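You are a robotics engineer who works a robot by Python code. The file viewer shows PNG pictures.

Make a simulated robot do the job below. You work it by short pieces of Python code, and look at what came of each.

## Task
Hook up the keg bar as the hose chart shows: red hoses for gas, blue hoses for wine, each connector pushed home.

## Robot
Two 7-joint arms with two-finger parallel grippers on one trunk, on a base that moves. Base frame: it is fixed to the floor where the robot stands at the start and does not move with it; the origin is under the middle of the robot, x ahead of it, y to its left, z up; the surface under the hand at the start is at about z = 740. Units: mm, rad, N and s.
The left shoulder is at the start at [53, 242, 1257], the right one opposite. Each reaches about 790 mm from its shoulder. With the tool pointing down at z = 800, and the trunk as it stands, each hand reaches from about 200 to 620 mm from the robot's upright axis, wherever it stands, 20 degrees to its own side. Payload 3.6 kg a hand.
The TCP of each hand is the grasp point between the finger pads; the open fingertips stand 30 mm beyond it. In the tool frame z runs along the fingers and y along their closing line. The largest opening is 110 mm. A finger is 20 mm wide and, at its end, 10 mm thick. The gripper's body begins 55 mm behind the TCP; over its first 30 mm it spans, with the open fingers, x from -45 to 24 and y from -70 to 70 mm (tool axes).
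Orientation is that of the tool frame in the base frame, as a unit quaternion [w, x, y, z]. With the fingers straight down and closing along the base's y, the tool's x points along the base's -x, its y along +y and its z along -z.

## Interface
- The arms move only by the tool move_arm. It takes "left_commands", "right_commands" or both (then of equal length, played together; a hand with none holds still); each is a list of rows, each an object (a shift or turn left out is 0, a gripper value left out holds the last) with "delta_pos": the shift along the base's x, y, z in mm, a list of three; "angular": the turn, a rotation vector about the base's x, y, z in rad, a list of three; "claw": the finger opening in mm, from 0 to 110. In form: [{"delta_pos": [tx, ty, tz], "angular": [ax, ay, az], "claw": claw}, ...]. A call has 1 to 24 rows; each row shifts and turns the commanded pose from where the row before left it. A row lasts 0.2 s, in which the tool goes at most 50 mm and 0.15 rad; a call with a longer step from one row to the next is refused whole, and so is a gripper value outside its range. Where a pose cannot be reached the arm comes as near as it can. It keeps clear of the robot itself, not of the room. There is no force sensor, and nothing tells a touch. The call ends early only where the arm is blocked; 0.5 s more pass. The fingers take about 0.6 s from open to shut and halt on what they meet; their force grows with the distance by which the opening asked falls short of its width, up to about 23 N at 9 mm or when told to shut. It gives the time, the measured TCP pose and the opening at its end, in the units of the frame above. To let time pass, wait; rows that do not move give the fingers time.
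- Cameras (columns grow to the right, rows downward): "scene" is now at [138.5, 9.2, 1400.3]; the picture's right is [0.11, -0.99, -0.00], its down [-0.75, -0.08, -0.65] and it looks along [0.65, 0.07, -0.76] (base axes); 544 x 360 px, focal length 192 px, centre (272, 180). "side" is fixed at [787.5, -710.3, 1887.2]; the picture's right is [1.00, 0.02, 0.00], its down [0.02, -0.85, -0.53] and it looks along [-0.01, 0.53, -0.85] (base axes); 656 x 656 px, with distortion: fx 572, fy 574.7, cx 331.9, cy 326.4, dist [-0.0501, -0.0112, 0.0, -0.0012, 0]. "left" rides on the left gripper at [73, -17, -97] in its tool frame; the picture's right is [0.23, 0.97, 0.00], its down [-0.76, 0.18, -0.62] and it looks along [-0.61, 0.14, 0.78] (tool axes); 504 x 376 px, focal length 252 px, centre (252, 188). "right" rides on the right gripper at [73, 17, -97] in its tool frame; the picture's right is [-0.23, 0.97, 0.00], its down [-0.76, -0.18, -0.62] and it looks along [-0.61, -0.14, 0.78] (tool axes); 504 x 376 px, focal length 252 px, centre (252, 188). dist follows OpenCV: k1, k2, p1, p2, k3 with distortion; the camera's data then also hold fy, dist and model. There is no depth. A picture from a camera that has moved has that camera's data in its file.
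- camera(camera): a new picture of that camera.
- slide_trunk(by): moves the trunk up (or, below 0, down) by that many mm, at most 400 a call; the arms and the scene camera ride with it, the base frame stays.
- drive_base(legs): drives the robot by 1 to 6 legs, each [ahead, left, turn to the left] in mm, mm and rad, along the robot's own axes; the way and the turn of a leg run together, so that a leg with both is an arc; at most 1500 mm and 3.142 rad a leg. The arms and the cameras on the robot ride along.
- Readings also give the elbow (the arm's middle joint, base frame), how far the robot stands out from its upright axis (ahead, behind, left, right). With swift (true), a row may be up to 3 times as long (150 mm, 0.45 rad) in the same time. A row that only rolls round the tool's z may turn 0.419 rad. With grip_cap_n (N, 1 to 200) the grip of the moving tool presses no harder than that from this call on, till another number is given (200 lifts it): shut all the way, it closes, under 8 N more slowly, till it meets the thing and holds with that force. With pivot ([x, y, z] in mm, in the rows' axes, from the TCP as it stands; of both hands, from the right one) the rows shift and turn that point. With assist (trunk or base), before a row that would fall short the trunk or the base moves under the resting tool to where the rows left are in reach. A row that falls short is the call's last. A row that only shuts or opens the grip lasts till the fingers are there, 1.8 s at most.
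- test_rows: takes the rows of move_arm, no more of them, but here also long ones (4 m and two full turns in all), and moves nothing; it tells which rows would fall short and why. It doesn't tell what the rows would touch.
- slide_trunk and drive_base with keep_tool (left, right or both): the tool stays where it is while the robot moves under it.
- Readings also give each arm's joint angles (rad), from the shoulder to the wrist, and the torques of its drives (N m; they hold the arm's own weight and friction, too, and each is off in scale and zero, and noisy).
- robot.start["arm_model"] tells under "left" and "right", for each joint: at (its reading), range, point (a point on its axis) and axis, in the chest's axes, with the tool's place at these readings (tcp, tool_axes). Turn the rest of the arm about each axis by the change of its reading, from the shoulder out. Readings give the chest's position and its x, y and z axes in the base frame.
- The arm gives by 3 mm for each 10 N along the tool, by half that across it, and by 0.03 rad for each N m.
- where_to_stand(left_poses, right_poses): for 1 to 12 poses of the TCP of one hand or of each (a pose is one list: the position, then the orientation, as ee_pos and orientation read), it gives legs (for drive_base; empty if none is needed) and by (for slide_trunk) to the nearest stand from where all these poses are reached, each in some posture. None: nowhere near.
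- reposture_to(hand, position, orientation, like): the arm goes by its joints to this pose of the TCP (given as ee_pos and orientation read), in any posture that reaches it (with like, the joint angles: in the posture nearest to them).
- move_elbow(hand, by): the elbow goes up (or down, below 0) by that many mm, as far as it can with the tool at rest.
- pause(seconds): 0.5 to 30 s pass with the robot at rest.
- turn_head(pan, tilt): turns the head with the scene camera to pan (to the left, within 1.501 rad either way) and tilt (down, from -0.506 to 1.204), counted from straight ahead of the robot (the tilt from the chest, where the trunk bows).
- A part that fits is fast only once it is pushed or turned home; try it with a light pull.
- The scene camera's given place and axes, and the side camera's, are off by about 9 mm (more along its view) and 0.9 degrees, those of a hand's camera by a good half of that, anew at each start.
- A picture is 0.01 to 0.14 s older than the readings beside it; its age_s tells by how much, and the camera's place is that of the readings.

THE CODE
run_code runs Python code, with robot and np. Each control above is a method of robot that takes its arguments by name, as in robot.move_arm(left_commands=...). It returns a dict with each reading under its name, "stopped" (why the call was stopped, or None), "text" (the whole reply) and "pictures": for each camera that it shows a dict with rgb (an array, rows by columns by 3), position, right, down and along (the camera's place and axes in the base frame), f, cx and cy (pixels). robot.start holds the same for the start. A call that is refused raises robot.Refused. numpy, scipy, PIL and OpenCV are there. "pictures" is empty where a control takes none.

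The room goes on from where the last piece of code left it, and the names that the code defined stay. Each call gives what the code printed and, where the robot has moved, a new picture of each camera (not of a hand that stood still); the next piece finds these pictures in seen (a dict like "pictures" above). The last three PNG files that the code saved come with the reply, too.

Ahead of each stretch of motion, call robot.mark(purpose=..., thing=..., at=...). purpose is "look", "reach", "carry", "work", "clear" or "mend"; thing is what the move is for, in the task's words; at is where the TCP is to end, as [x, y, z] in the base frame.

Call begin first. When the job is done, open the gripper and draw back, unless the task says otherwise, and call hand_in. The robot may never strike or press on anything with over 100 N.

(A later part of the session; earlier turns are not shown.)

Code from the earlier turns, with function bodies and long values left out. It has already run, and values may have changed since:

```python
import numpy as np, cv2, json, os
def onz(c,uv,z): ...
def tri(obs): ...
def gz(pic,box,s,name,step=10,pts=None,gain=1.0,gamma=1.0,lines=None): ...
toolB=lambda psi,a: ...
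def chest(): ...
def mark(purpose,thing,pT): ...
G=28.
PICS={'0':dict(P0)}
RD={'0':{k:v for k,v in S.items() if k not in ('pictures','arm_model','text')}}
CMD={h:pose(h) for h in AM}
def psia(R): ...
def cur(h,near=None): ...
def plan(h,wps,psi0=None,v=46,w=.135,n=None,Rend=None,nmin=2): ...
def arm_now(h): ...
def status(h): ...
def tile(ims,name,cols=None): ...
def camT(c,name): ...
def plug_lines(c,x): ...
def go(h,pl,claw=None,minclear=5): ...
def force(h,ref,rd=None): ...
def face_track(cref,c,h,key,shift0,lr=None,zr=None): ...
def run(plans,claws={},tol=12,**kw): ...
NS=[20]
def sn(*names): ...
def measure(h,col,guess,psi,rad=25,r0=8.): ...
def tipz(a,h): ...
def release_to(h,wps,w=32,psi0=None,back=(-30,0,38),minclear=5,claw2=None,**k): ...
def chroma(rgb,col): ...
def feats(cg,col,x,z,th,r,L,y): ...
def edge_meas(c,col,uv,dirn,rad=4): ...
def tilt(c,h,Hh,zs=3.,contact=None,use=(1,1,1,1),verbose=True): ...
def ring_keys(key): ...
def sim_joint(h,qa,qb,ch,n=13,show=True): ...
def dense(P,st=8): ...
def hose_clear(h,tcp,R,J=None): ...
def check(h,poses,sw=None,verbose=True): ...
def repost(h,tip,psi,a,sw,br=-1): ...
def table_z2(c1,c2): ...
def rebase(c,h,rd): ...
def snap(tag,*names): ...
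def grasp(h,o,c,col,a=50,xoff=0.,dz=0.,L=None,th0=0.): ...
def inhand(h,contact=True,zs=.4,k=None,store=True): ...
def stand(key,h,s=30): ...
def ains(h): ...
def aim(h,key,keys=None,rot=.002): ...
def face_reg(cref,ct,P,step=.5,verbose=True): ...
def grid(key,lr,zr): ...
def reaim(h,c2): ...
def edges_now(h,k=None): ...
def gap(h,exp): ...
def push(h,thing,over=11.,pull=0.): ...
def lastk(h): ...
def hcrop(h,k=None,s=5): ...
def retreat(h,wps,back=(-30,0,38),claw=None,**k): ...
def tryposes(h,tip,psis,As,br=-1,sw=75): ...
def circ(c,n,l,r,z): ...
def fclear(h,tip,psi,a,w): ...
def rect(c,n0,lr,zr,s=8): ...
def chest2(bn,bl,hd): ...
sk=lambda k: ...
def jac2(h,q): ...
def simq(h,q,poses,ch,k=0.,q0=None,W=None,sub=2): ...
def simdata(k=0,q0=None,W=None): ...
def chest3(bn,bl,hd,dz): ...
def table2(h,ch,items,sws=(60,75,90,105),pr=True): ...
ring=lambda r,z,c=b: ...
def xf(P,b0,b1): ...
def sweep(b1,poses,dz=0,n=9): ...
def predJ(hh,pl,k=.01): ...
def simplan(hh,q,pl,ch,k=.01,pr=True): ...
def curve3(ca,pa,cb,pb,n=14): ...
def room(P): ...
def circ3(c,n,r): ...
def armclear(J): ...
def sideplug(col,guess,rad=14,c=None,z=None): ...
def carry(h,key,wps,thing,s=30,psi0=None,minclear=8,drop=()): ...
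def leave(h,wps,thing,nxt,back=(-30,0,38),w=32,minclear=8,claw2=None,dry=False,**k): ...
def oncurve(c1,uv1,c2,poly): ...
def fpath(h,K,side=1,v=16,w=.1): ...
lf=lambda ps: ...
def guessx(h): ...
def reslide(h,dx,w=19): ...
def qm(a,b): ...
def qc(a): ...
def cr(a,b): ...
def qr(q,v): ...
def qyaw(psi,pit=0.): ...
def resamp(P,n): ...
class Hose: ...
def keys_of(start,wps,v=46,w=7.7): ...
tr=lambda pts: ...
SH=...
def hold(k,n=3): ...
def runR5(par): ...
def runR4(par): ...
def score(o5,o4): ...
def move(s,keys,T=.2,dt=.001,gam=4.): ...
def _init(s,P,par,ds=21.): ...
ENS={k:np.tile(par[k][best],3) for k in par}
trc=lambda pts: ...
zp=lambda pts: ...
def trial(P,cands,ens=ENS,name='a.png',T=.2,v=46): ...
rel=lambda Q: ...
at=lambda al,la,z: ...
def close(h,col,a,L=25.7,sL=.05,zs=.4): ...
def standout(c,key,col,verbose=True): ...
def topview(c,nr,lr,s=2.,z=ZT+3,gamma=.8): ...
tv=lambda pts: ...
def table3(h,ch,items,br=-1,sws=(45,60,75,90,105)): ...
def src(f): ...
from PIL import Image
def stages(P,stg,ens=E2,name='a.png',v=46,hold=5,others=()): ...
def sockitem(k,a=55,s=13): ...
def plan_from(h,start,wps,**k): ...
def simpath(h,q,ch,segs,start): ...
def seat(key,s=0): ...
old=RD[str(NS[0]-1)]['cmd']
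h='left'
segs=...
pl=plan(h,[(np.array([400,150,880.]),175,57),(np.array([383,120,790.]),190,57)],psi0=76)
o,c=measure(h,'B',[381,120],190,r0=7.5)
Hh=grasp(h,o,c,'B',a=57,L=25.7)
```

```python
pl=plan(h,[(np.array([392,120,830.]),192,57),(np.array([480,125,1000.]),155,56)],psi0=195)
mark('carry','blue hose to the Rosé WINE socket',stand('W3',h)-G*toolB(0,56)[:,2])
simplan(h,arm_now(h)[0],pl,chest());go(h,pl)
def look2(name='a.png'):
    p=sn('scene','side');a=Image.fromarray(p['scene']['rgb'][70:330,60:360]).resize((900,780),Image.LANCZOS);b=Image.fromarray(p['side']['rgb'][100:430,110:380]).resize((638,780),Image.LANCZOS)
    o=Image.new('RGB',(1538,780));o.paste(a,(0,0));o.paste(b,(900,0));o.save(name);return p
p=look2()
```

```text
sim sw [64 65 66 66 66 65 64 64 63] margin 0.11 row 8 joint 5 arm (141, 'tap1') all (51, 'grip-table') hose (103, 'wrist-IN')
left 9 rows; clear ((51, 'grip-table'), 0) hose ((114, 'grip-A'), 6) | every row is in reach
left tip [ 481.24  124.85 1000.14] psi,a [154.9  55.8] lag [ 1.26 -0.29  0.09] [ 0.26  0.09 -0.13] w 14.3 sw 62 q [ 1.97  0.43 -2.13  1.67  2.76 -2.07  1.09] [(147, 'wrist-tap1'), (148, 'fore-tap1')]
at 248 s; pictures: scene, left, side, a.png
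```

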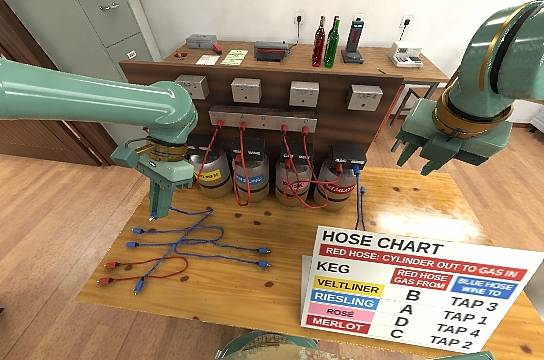

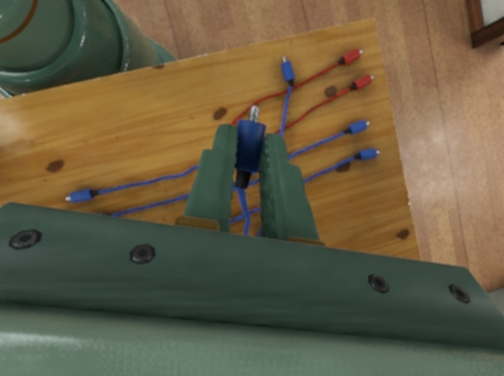

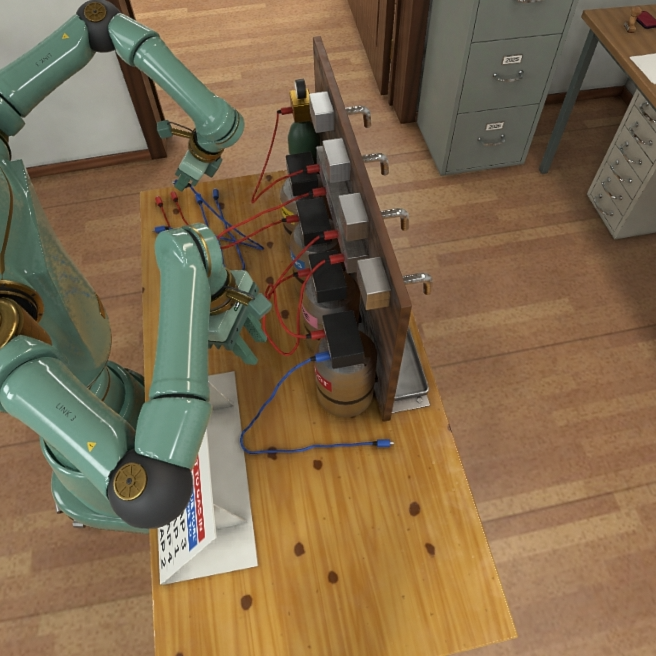

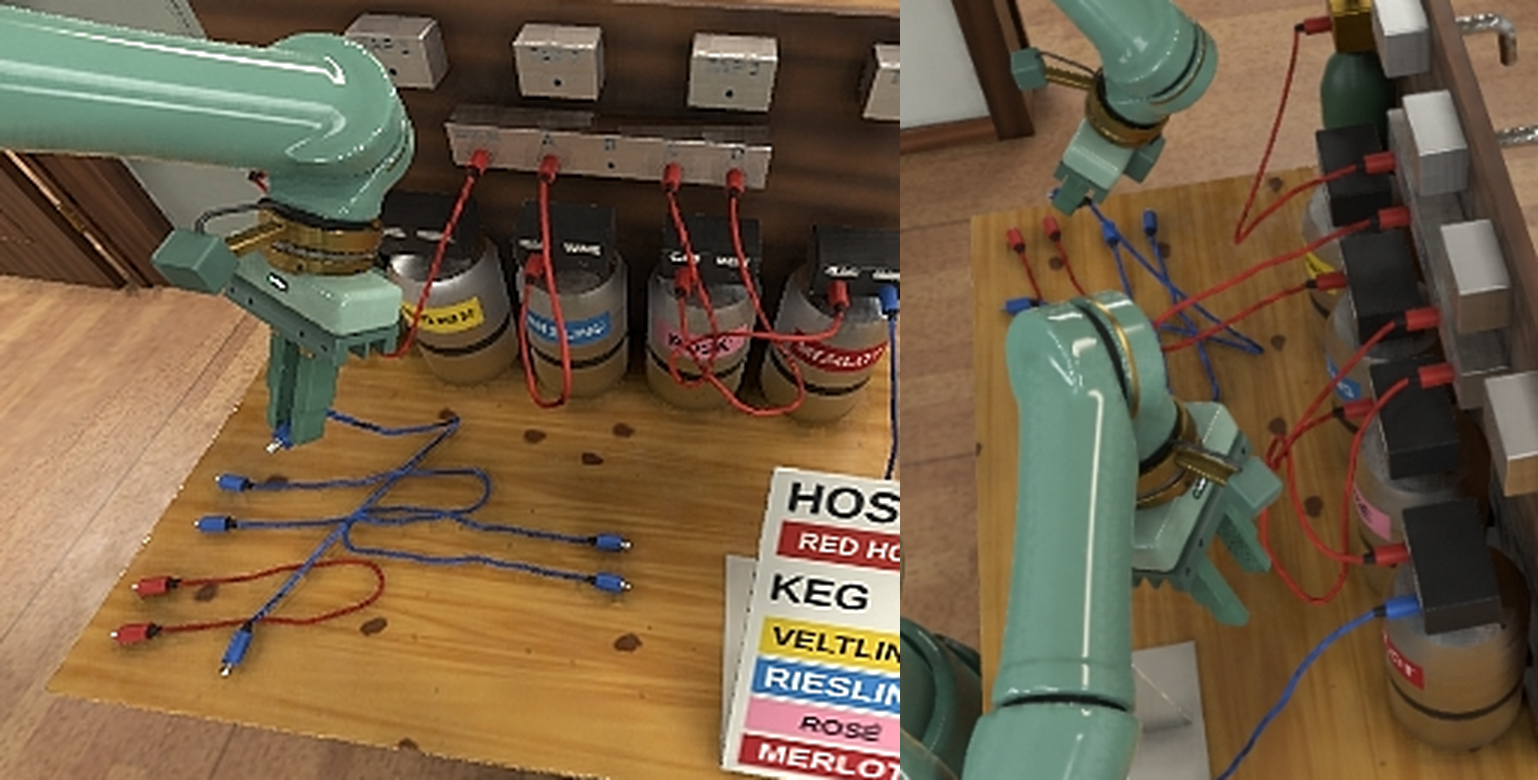

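```python
cs,cd=camT(p['scene'],'scene'),camT(p['side'],'side')
a=gz(cs,(120,190,240,290),8,None,step=10);b=gz(cd,(180,180,290,290),7,None,step=10)
tile([a,b],'a.png')
```

```text
at 248 s; pictures: a.png
```

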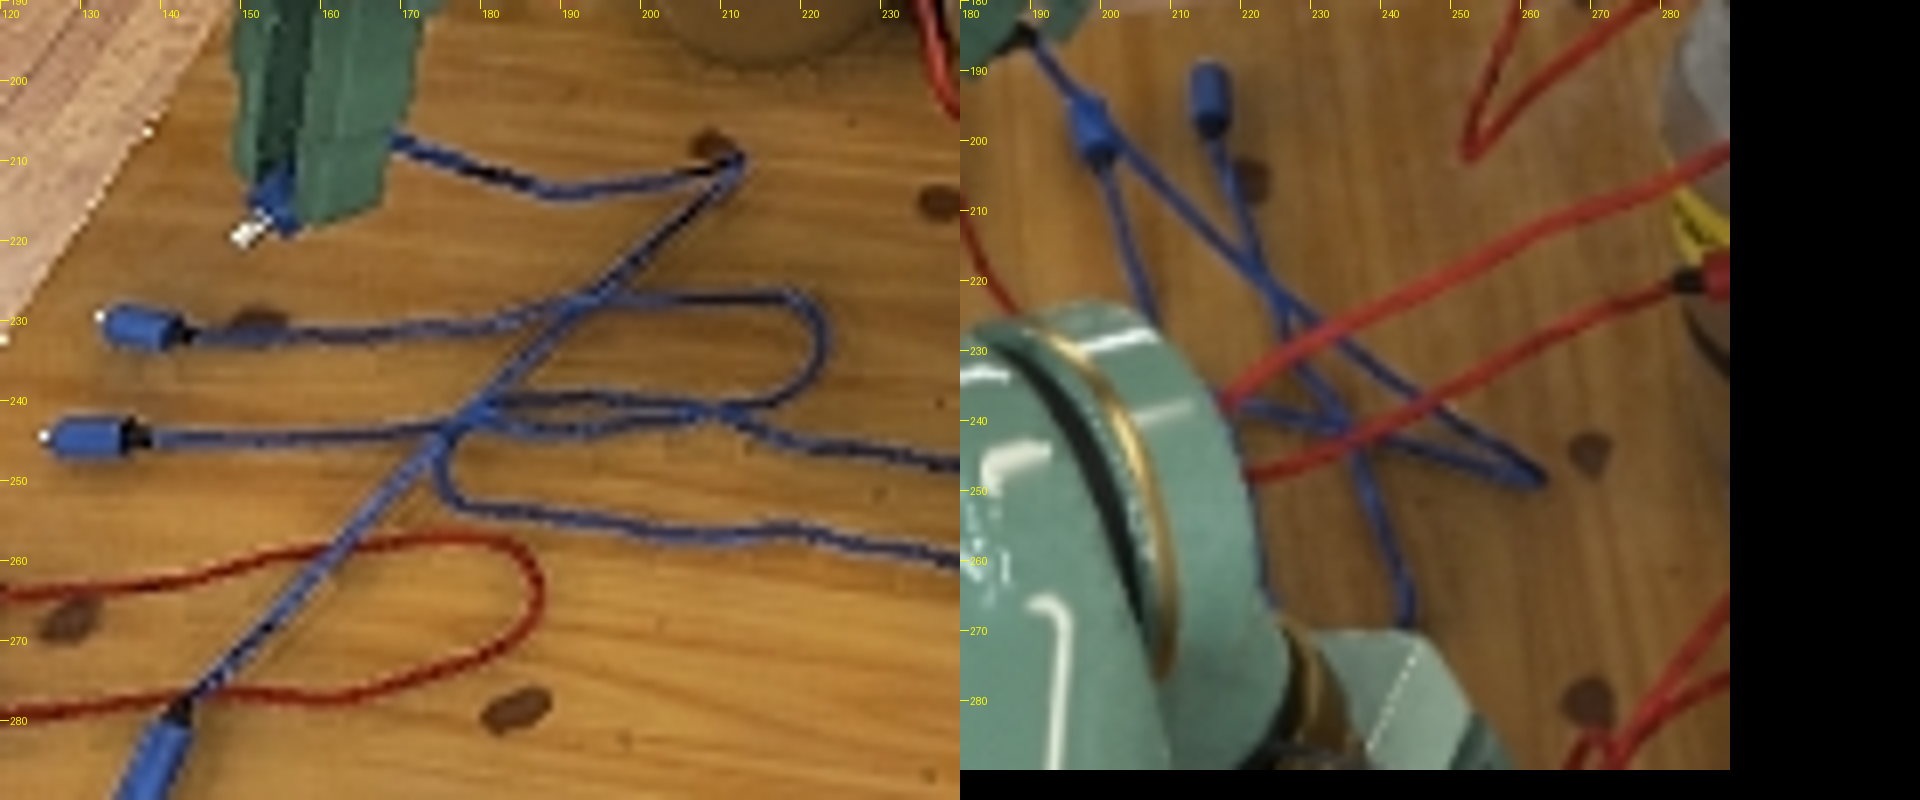

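```python
print(tri([(cs,np.array([213,210.])),(cd,np.array([263.5,248.5]))]));print(tri([(cs,np.array([194,227.])),(cd,np.array([235,242.]))]));print(onz(cs,np.array([139,284.]),749))
EB={k:v[8:16] for k,v in ENS.items()}
rng=np.random.default_rng(3);N_=24
EB=dict(EI=rng.uniform(4e-4,6.5e-4,N_),GJ=rng.uniform(.6,1.5,N_),mp=rng.uniform(.003,.008,N_),mu=np.tile([.5,.12,.39,.2,.46,.15,.3,.25],3),roll=rng.uniform(.03,.8,N_),c0=np.zeros(N_,bool),c1=np.ones(N_,bool))
S0=[(381,120,749,195),(392,120,830,192),(480,125,1000,155)]
H_=stages(SH['B2'],[S0,[(570,120,1150,85),(620,110,1320,20)],[(520,130,1340,0),(470,90,1300,0)],[(480,-20,1130,-10),(560,-150,1060,-10),(677,-176,985,0),seat('W3')]],ens=EB,others=['B1','B3','R1'],name='a.png')
```

```text
(array([634.55, 110.98, 762.55]), [array([0.1, 0.1]), array([ 0. , -0.1])])
(array([565.7, 156.8, 753.2]), [array([0.2, 0.3]), array([ 0.2, -0.4])])
[379.63 247.01 749.  ]
0 held ball n [325. 357. 372.] l [158. 168. 221.] z [748. 749. 749.] psi [-179.  165.  179.]
1 held ball n [482. 532. 574.] l [108. 123. 155.] z [734. 762. 762.] psi [151. 164. 169.]
2 held ball n [387. 443. 515.] l [ 85. 113. 139.] z [761. 762. 762.] psi [ 37. 128. 172.]
3 held ball n [464. 513. 651.] l [ -8. 111. 151.] z [749. 749. 749.] psi [ 67. 103. 113.]
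at 248 s; pictures: a.png
```

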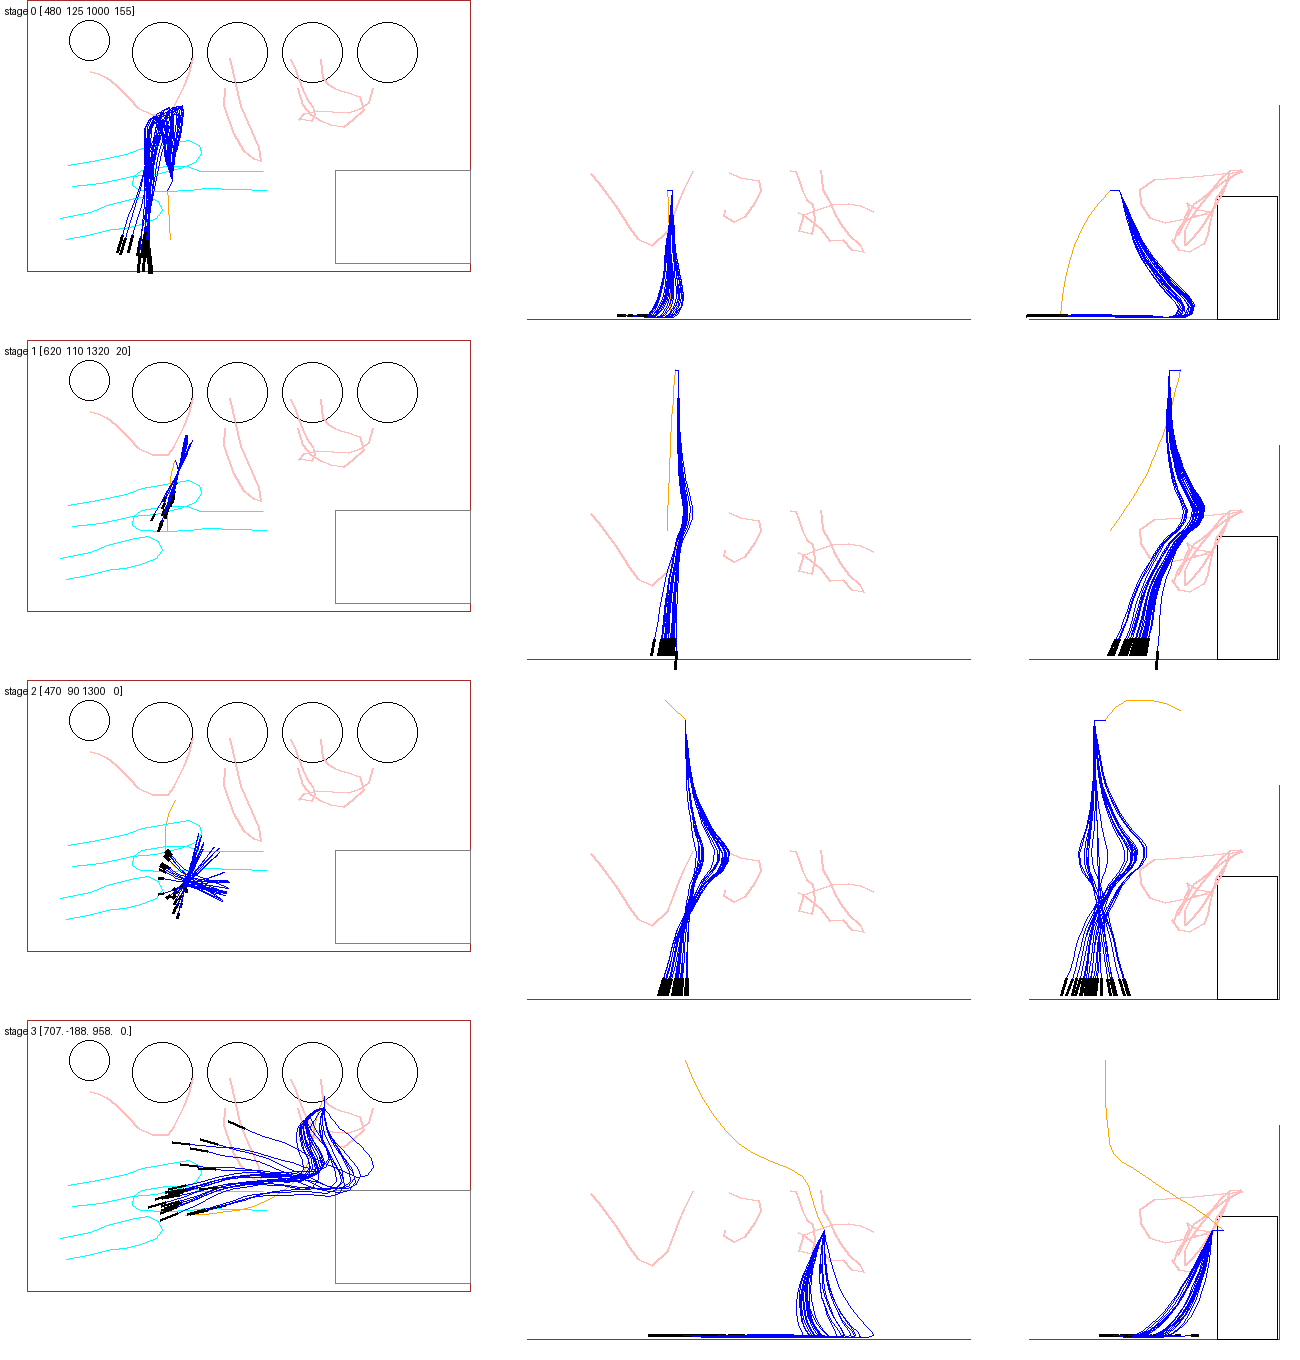

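```python
for wps in ([((570,130,1110),90,54),((650,130,1250),25,46)],[((560,140,1080),100,55),((640,140,1200),40,50),((665,140,1290),15,44)],[((570,130,1110),80,50),((660,120,1280),20,42)]):
    simpath(h,arm_now(h)[0],chest(),[('x',wps)],cur(h,155))
S0=[(381,120,749,195),(392,120,830,192),(480,125,1000,155)]
H_=stages(SH['B2'],[S0,[(570,130,1110,90),(650,130,1250,25)],[(670,130,1340,10)]],ens=EB,others=['B1','B3','R1'],name='a.png')
```

```text
x     rows 19 margin  0.11 (row 0 j5) sw 114 arm (140, 'tap2') hose (112, 'grip-A')
  x     rows 20 margin  0.11 (row 0 j5) sw 124 arm (139, 'tap2') hose (113, 'grip-A')
  x     rows 20 margin  0.11 (row 0 j5) sw 119 arm (141, 'tap1') hose (109, 'grip-A')
0 held ball n [325. 357. 372.] l [158. 168. 221.] z [748. 749. 749.] psi [-179.  165.  179.]
1 held ball n [407. 455. 486.] l [139. 156. 203.] z [757. 758. 759.] psi [157. 169. 173.]
2 held ball n [576. 614. 631.] l [128. 130. 143.] z [762. 762. 772.] psi [161. 172. 177.]
at 248 s; pictures: a.png
```

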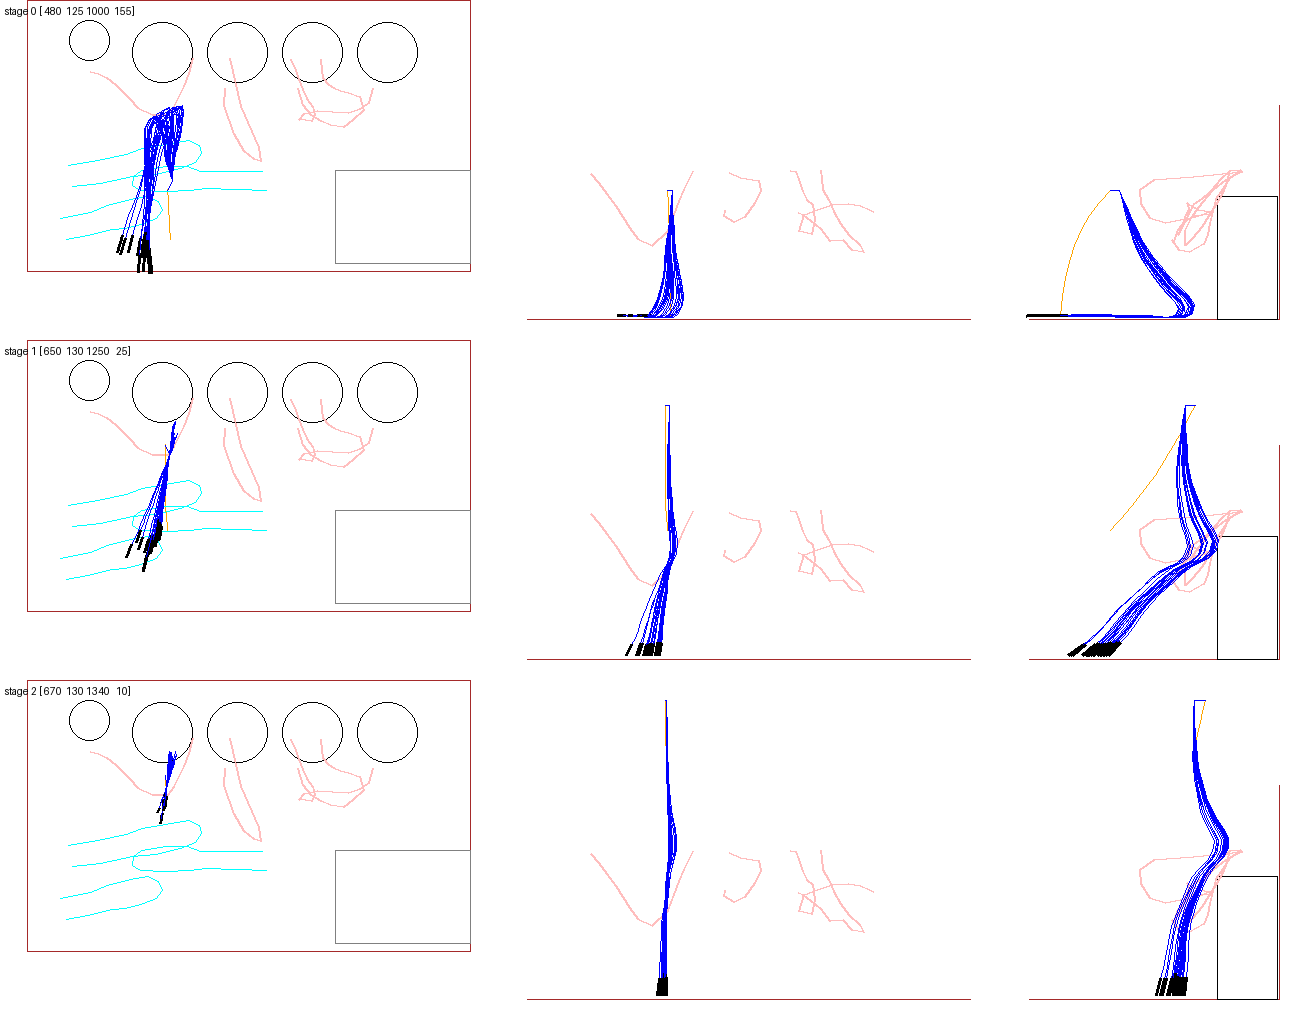

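```python
def rotP(P,c0,deg,sh=(0,0)):
    t=np.radians(deg);M=np.array([[np.cos(t),-np.sin(t)],[np.sin(t),np.cos(t)]]);return (np.array(P,float)[:,:2]-c0)@M.T+c0+sh
P2=rotP(SH['B2'],np.array([515,194.]),-38,(12,-12));d=P2[0]-P2[1];st=P2[0]+22*d/np.linalg.norm(d);ps0=np.degrees(np.arctan2(d[1],d[0]))%360;print(st,ps0,P2[-1])
S0=[(*st,749,ps0),(st[0]+15,st[1]-10,830,ps0),(480,125,1000,155)]
H_=stages(P2,[S0,[(555,105,1100,95),(605,92,1190,50)],[(640,82,1260,30)],[(670,70,1330,20)]],ens=EB,others=['B1','B3','R1'],name='a.png')
simpath(h,arm_now(h)[0],chest(),[('x',[((555,105,1100),95,54),((605,92,1190),50,50),((640,82,1260),30,46),((670,70,1330),20,42)])],cur(h,155))
```

```text
[376.42 207.17] 152.14554443389636 [416.57 237.19]
0 held ball n [380. 397. 400.] l [247. 251. 261.] z [749. 749. 749.] psi [145. 148. 154.]
1 held ball n [402. 424. 443.] l [206. 240. 259.] z [753. 754. 755.] psi [135. 136. 138.]
2 held ball n [457. 493. 514.] l [151. 178. 209.] z [757. 759. 759.] psi [139. 140. 143.]
3 held ball n [574. 616. 628.] l [ 78.  86. 119.] z [761. 762. 762.] psi [143. 145. 147.]
  x     rows 20 margin  0.07 (row 19 j6) sw 116 arm (141, 'tap1') hose (108, 'grip-A')
at 248 s; pictures: a.png
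```

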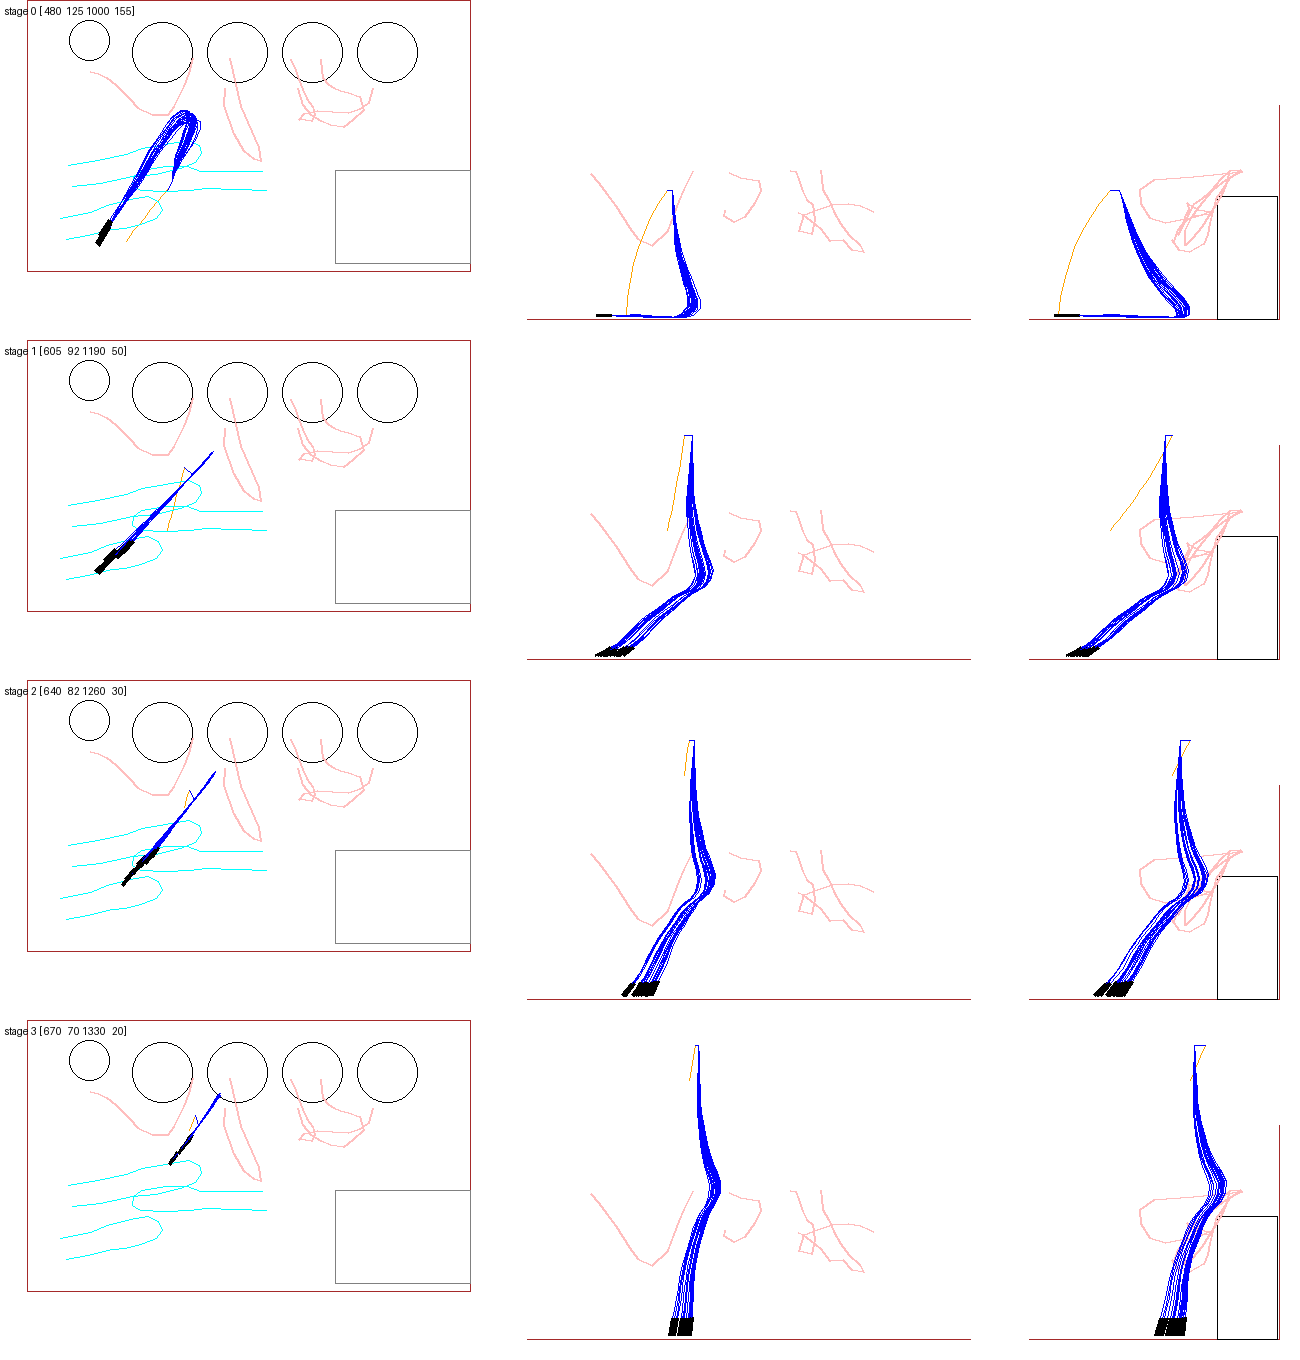

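```python
pl=plan(h,[(np.array([555,105,1100.]),95,54),(np.array([605,92,1190.]),50,48),(np.array([640,82,1260.]),25,42)],psi0=155)
go(h,pl);p=look2()
```

```text
left 19 rows; clear ((146, 'grip-plugIN'), 4) hose ((108, 'grip-A'), 2) | every row is in reach
left tip [ 641.29   82.85 1260.08] psi,a [25.  41.7] lag [ 1.19  0.82 -0.04] [ 0.13 -0.29 -0.03] w 14.3 sw 94 q [ 1.93  0.48 -1.27  1.91  1.96 -2.4  -0.79] [(199, 'grip-tap2'), (285, 'wrist-tap2')]
at 253 s; pictures: scene, left, side, a.png
```

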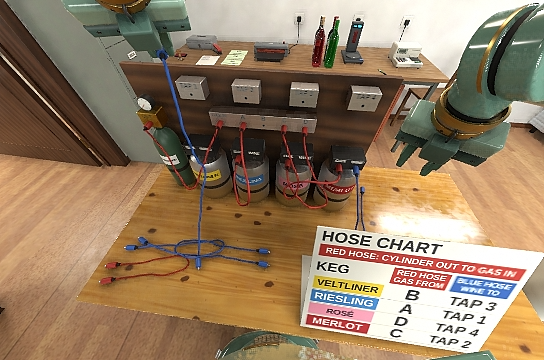

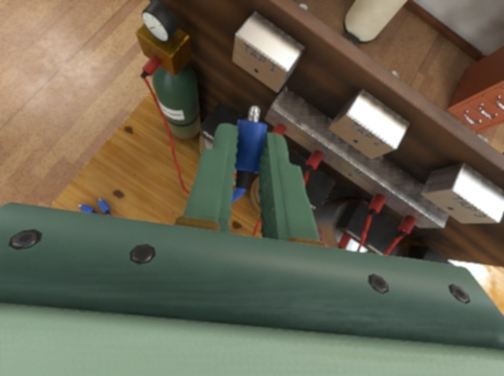

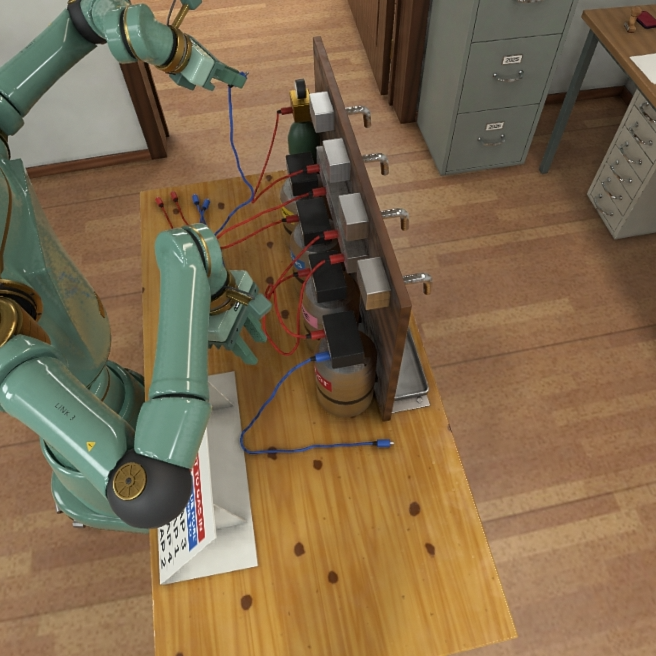

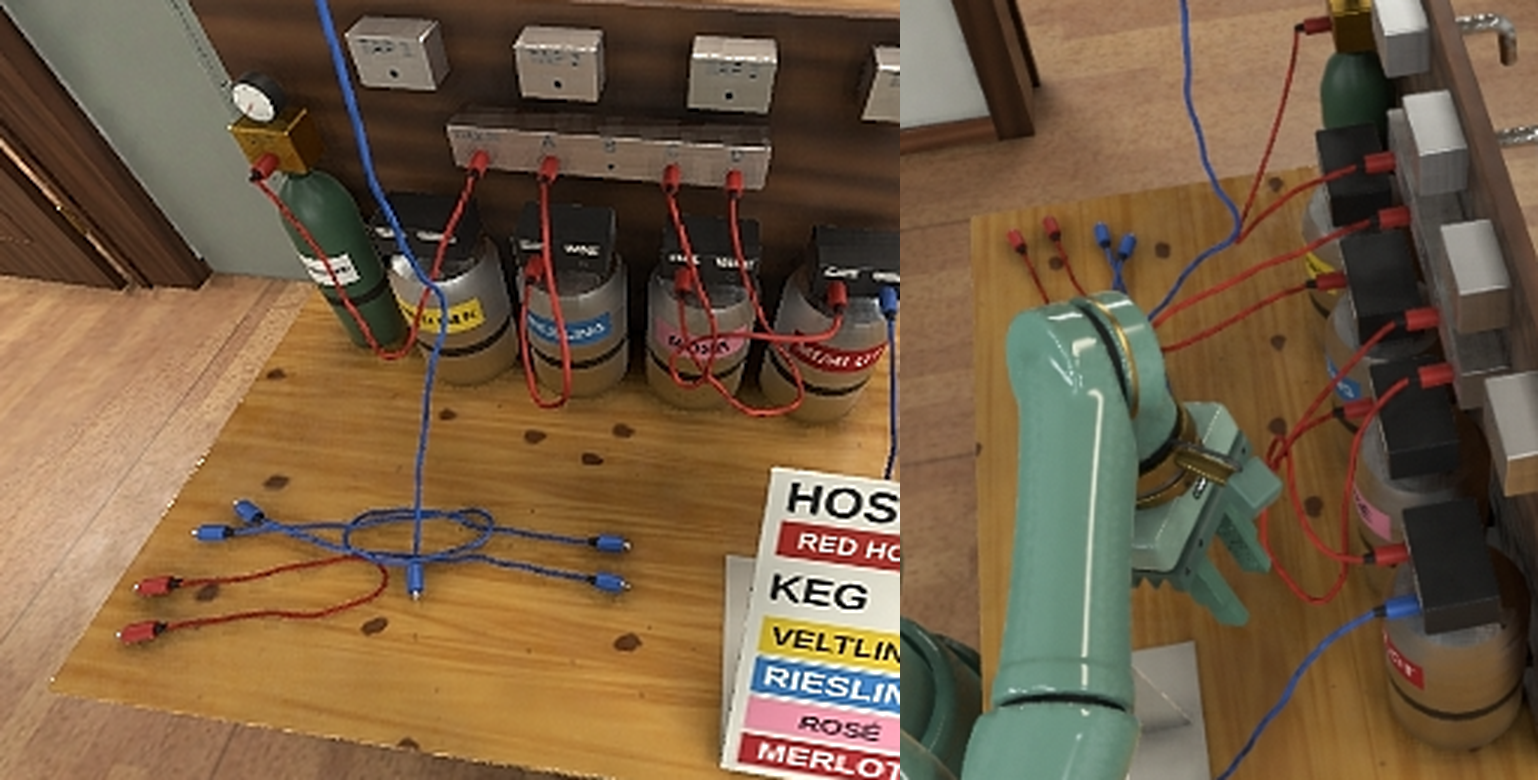

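```python
cs,cd=camT(p['scene'],'scene'),camT(p['side'],'side')
a=gz(cs,(115,225,240,285),12,None,step=10);tile([a],'a.png');tile([topview(cs,(340,640),(-150,410),s=2.5)],'b.png')
```

```text
at 253 s; pictures: a.png, b.png
```

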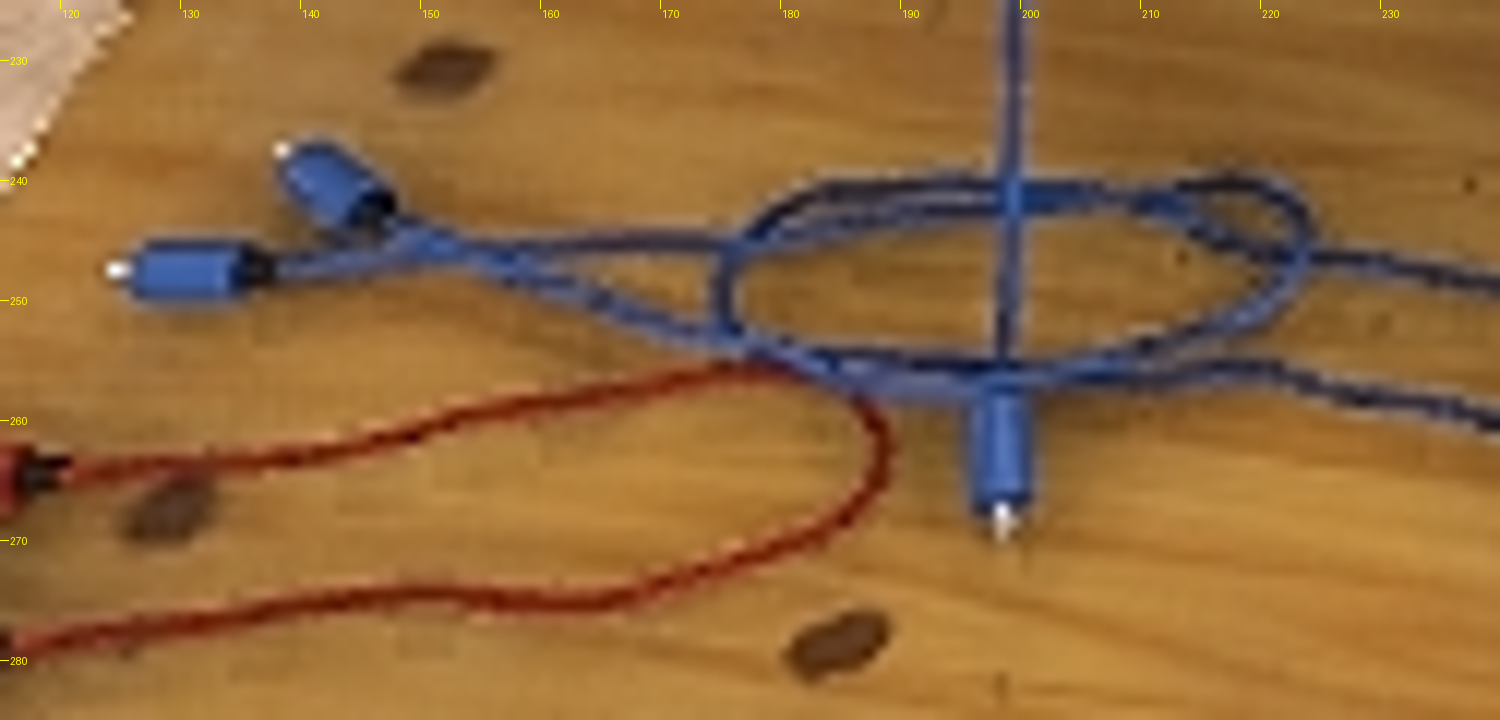

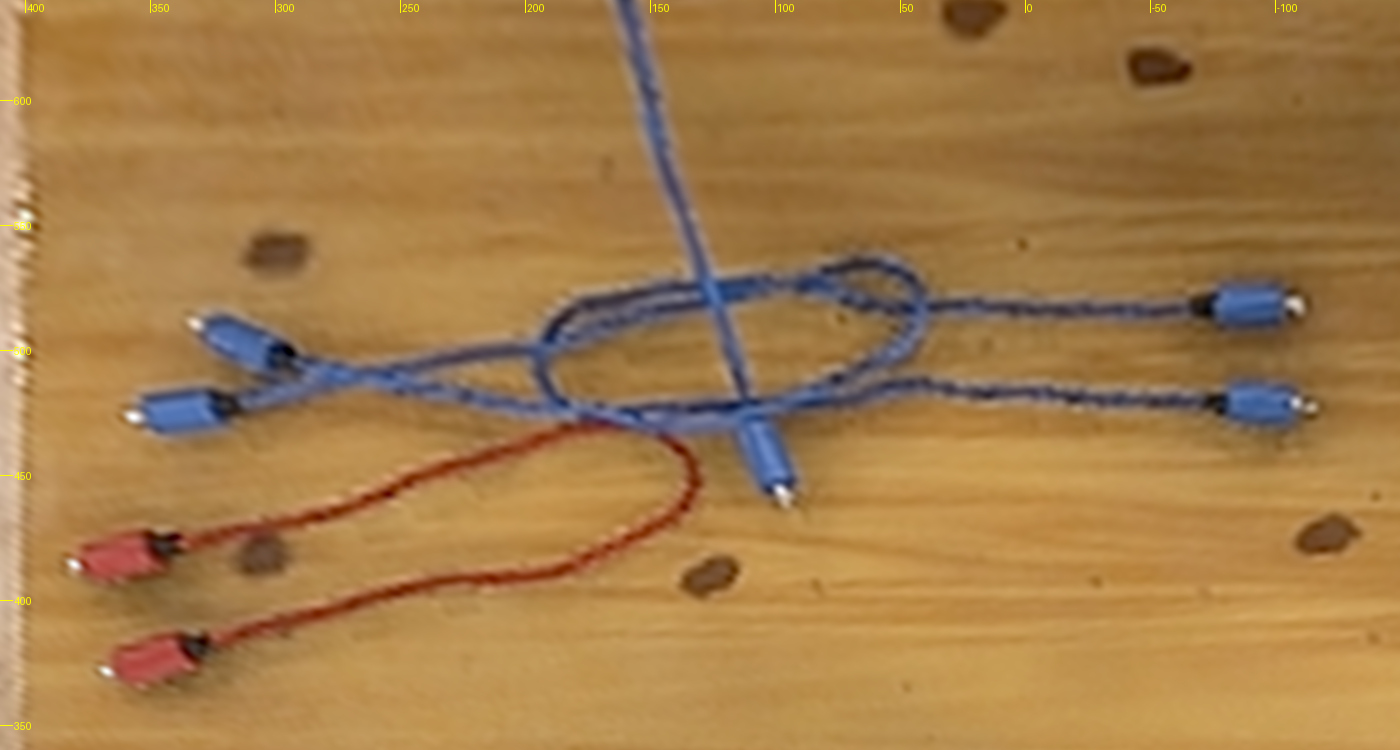

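```python
pl=plan(h,[(np.array([668,72,1290.]),18,39),(np.array([690,62,1318.]),12,36)],psi0=25,v=22)
simplan(h,arm_now(h)[0],pl,chest());go(h,pl);p=look2()
cs=camT(p['scene'],'scene');tile([topview(cs,(340,700),(-150,410),s=2.5)],'b.png')
```

```text
sim sw [ 96  99 104 107 108] margin 0.48 row 0 joint 6 arm (323, 'reg') all (200, 'grip-tap2') hose (248, 'grip-A')
left 5 rows; clear ((200, 'grip-tap2'), 0) hose ((261, 'grip-A'), 2) | every row is in reach
left tip [ 692.51   62.46 1316.43] psi,a [12.4 36. ] lag [ 2.53  0.4  -1.56] [-0.29 -0.02  0.37] w 14.6 sw 110 q [ 1.82  0.36 -1.01  1.72  1.67 -2.27 -1.28] [(211, 'grip-tap2'), (293, 'wrist-tap2')]
at 256 s; pictures: scene, left, side, a.png, b.png
```

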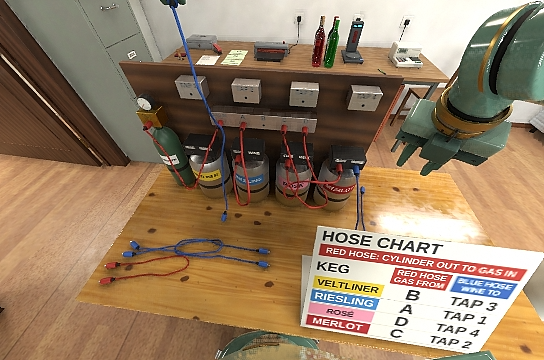

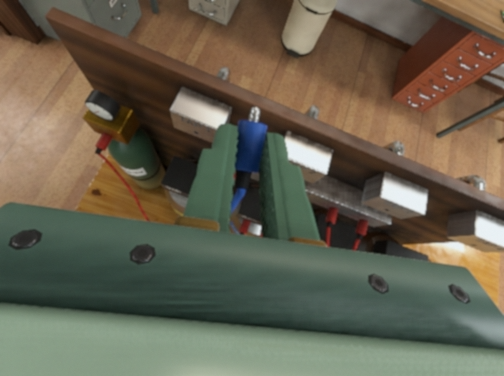

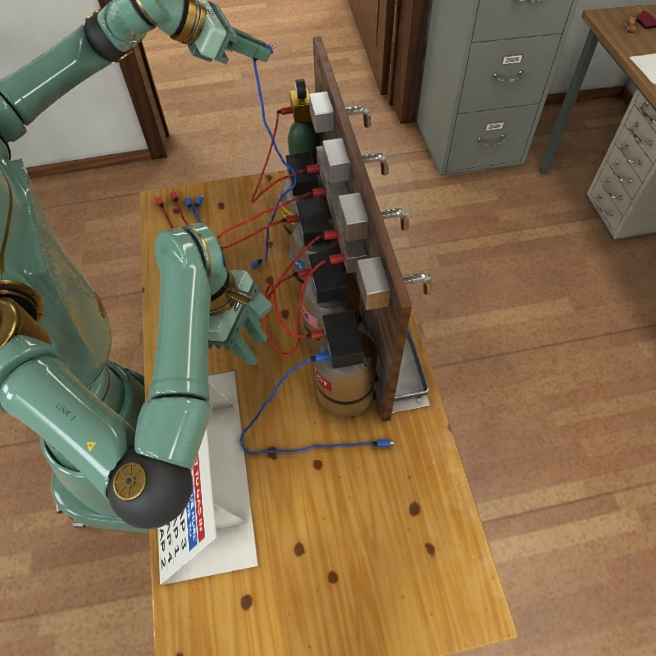

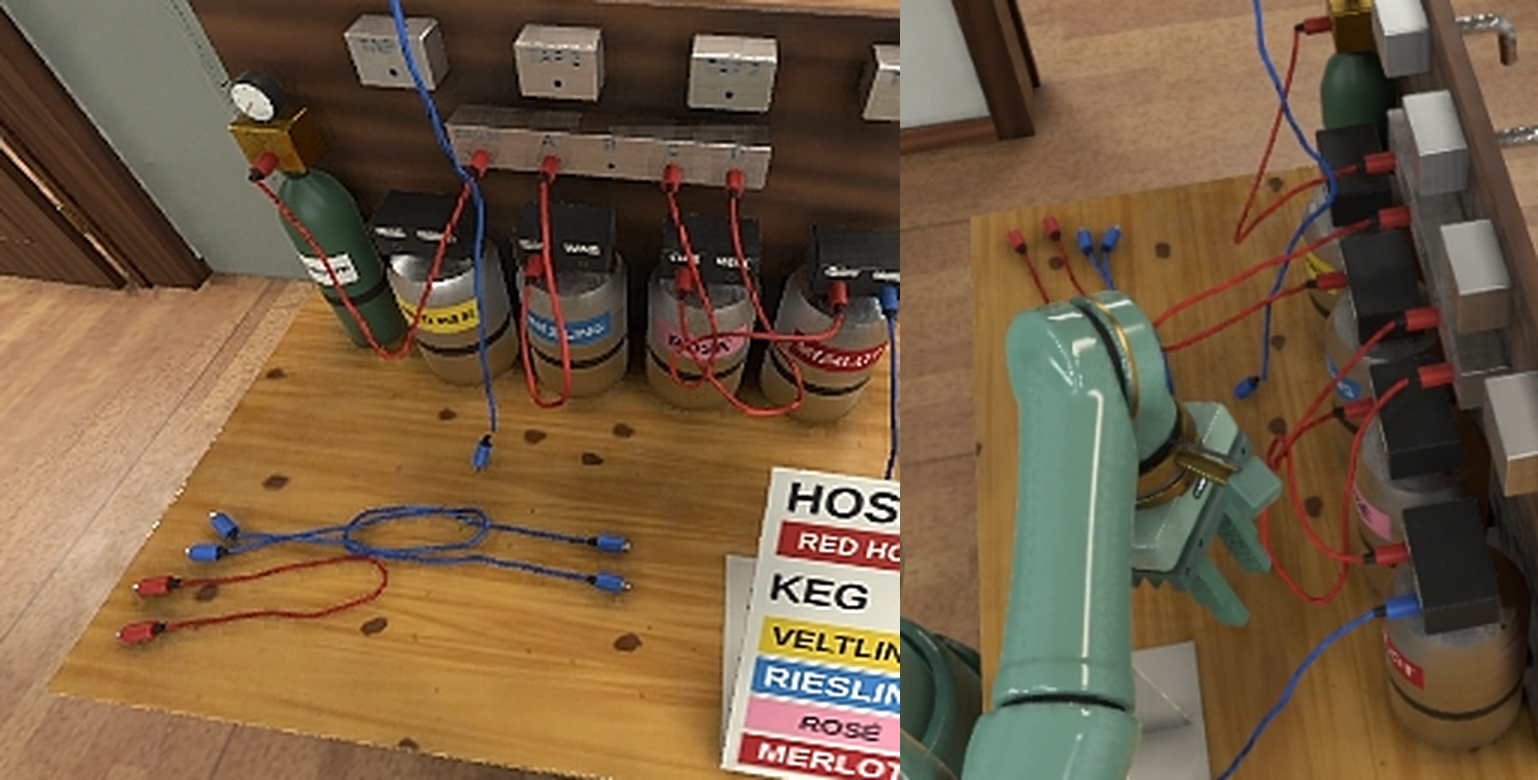

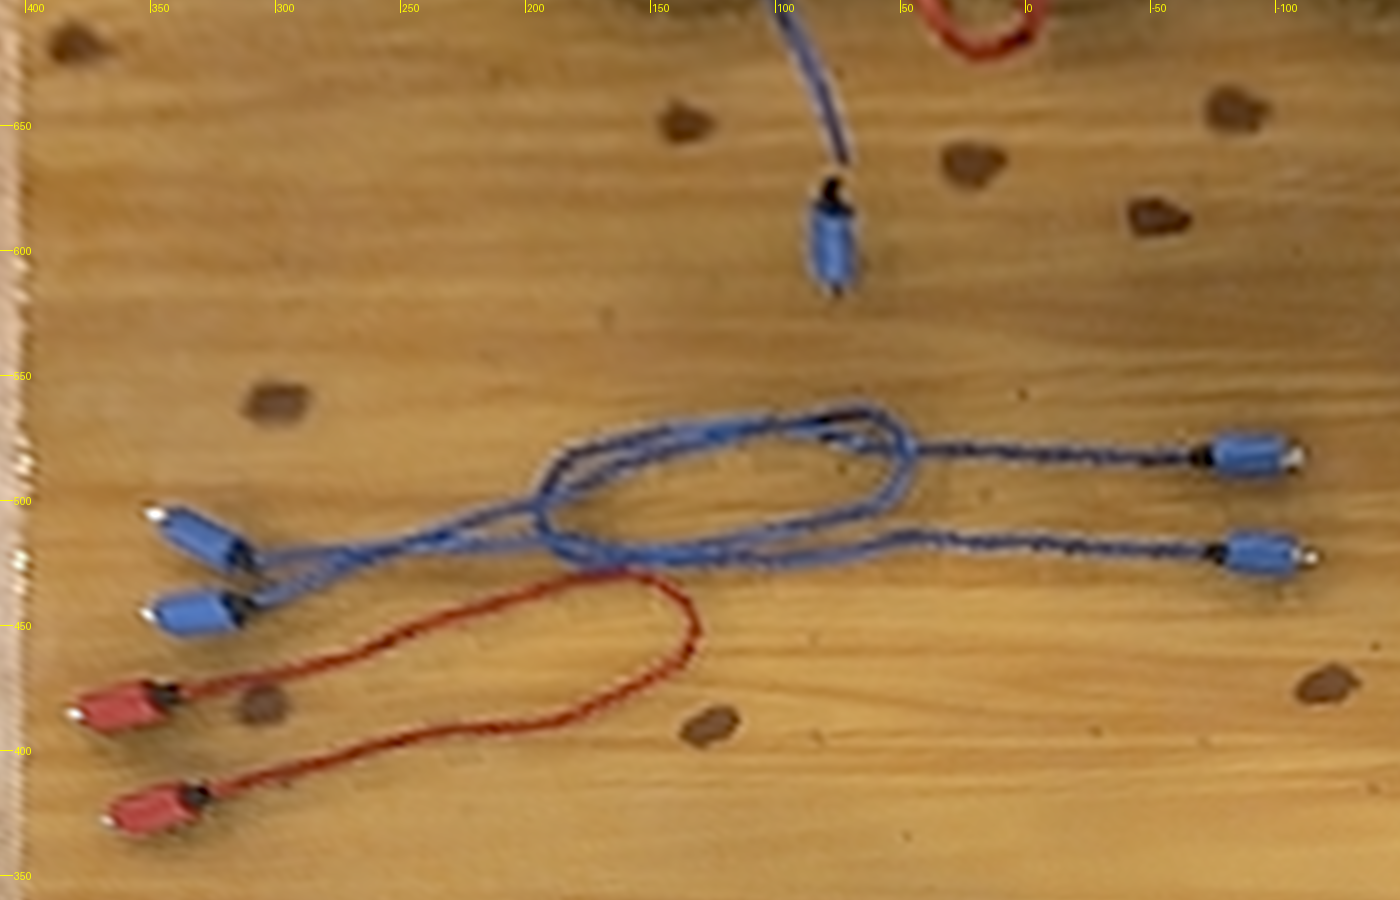

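```python
a0=gz(cs,(208,195,242,230),14,None,step=10);b0=gz(camT(p['side'],'side'),(244,242,278,277),14,None,step=10)
p=sn('scene','side');cs,cd=camT(p['scene'],'scene'),camT(p['side'],'side')
a=gz(cs,(208,195,242,230),14,None,step=10);b=gz(cd,(244,242,278,277),14,None,step=10)
tile([a0,b0,a,b],'a.png',cols=2)
```

```text
at 258 s; pictures: a.png
```

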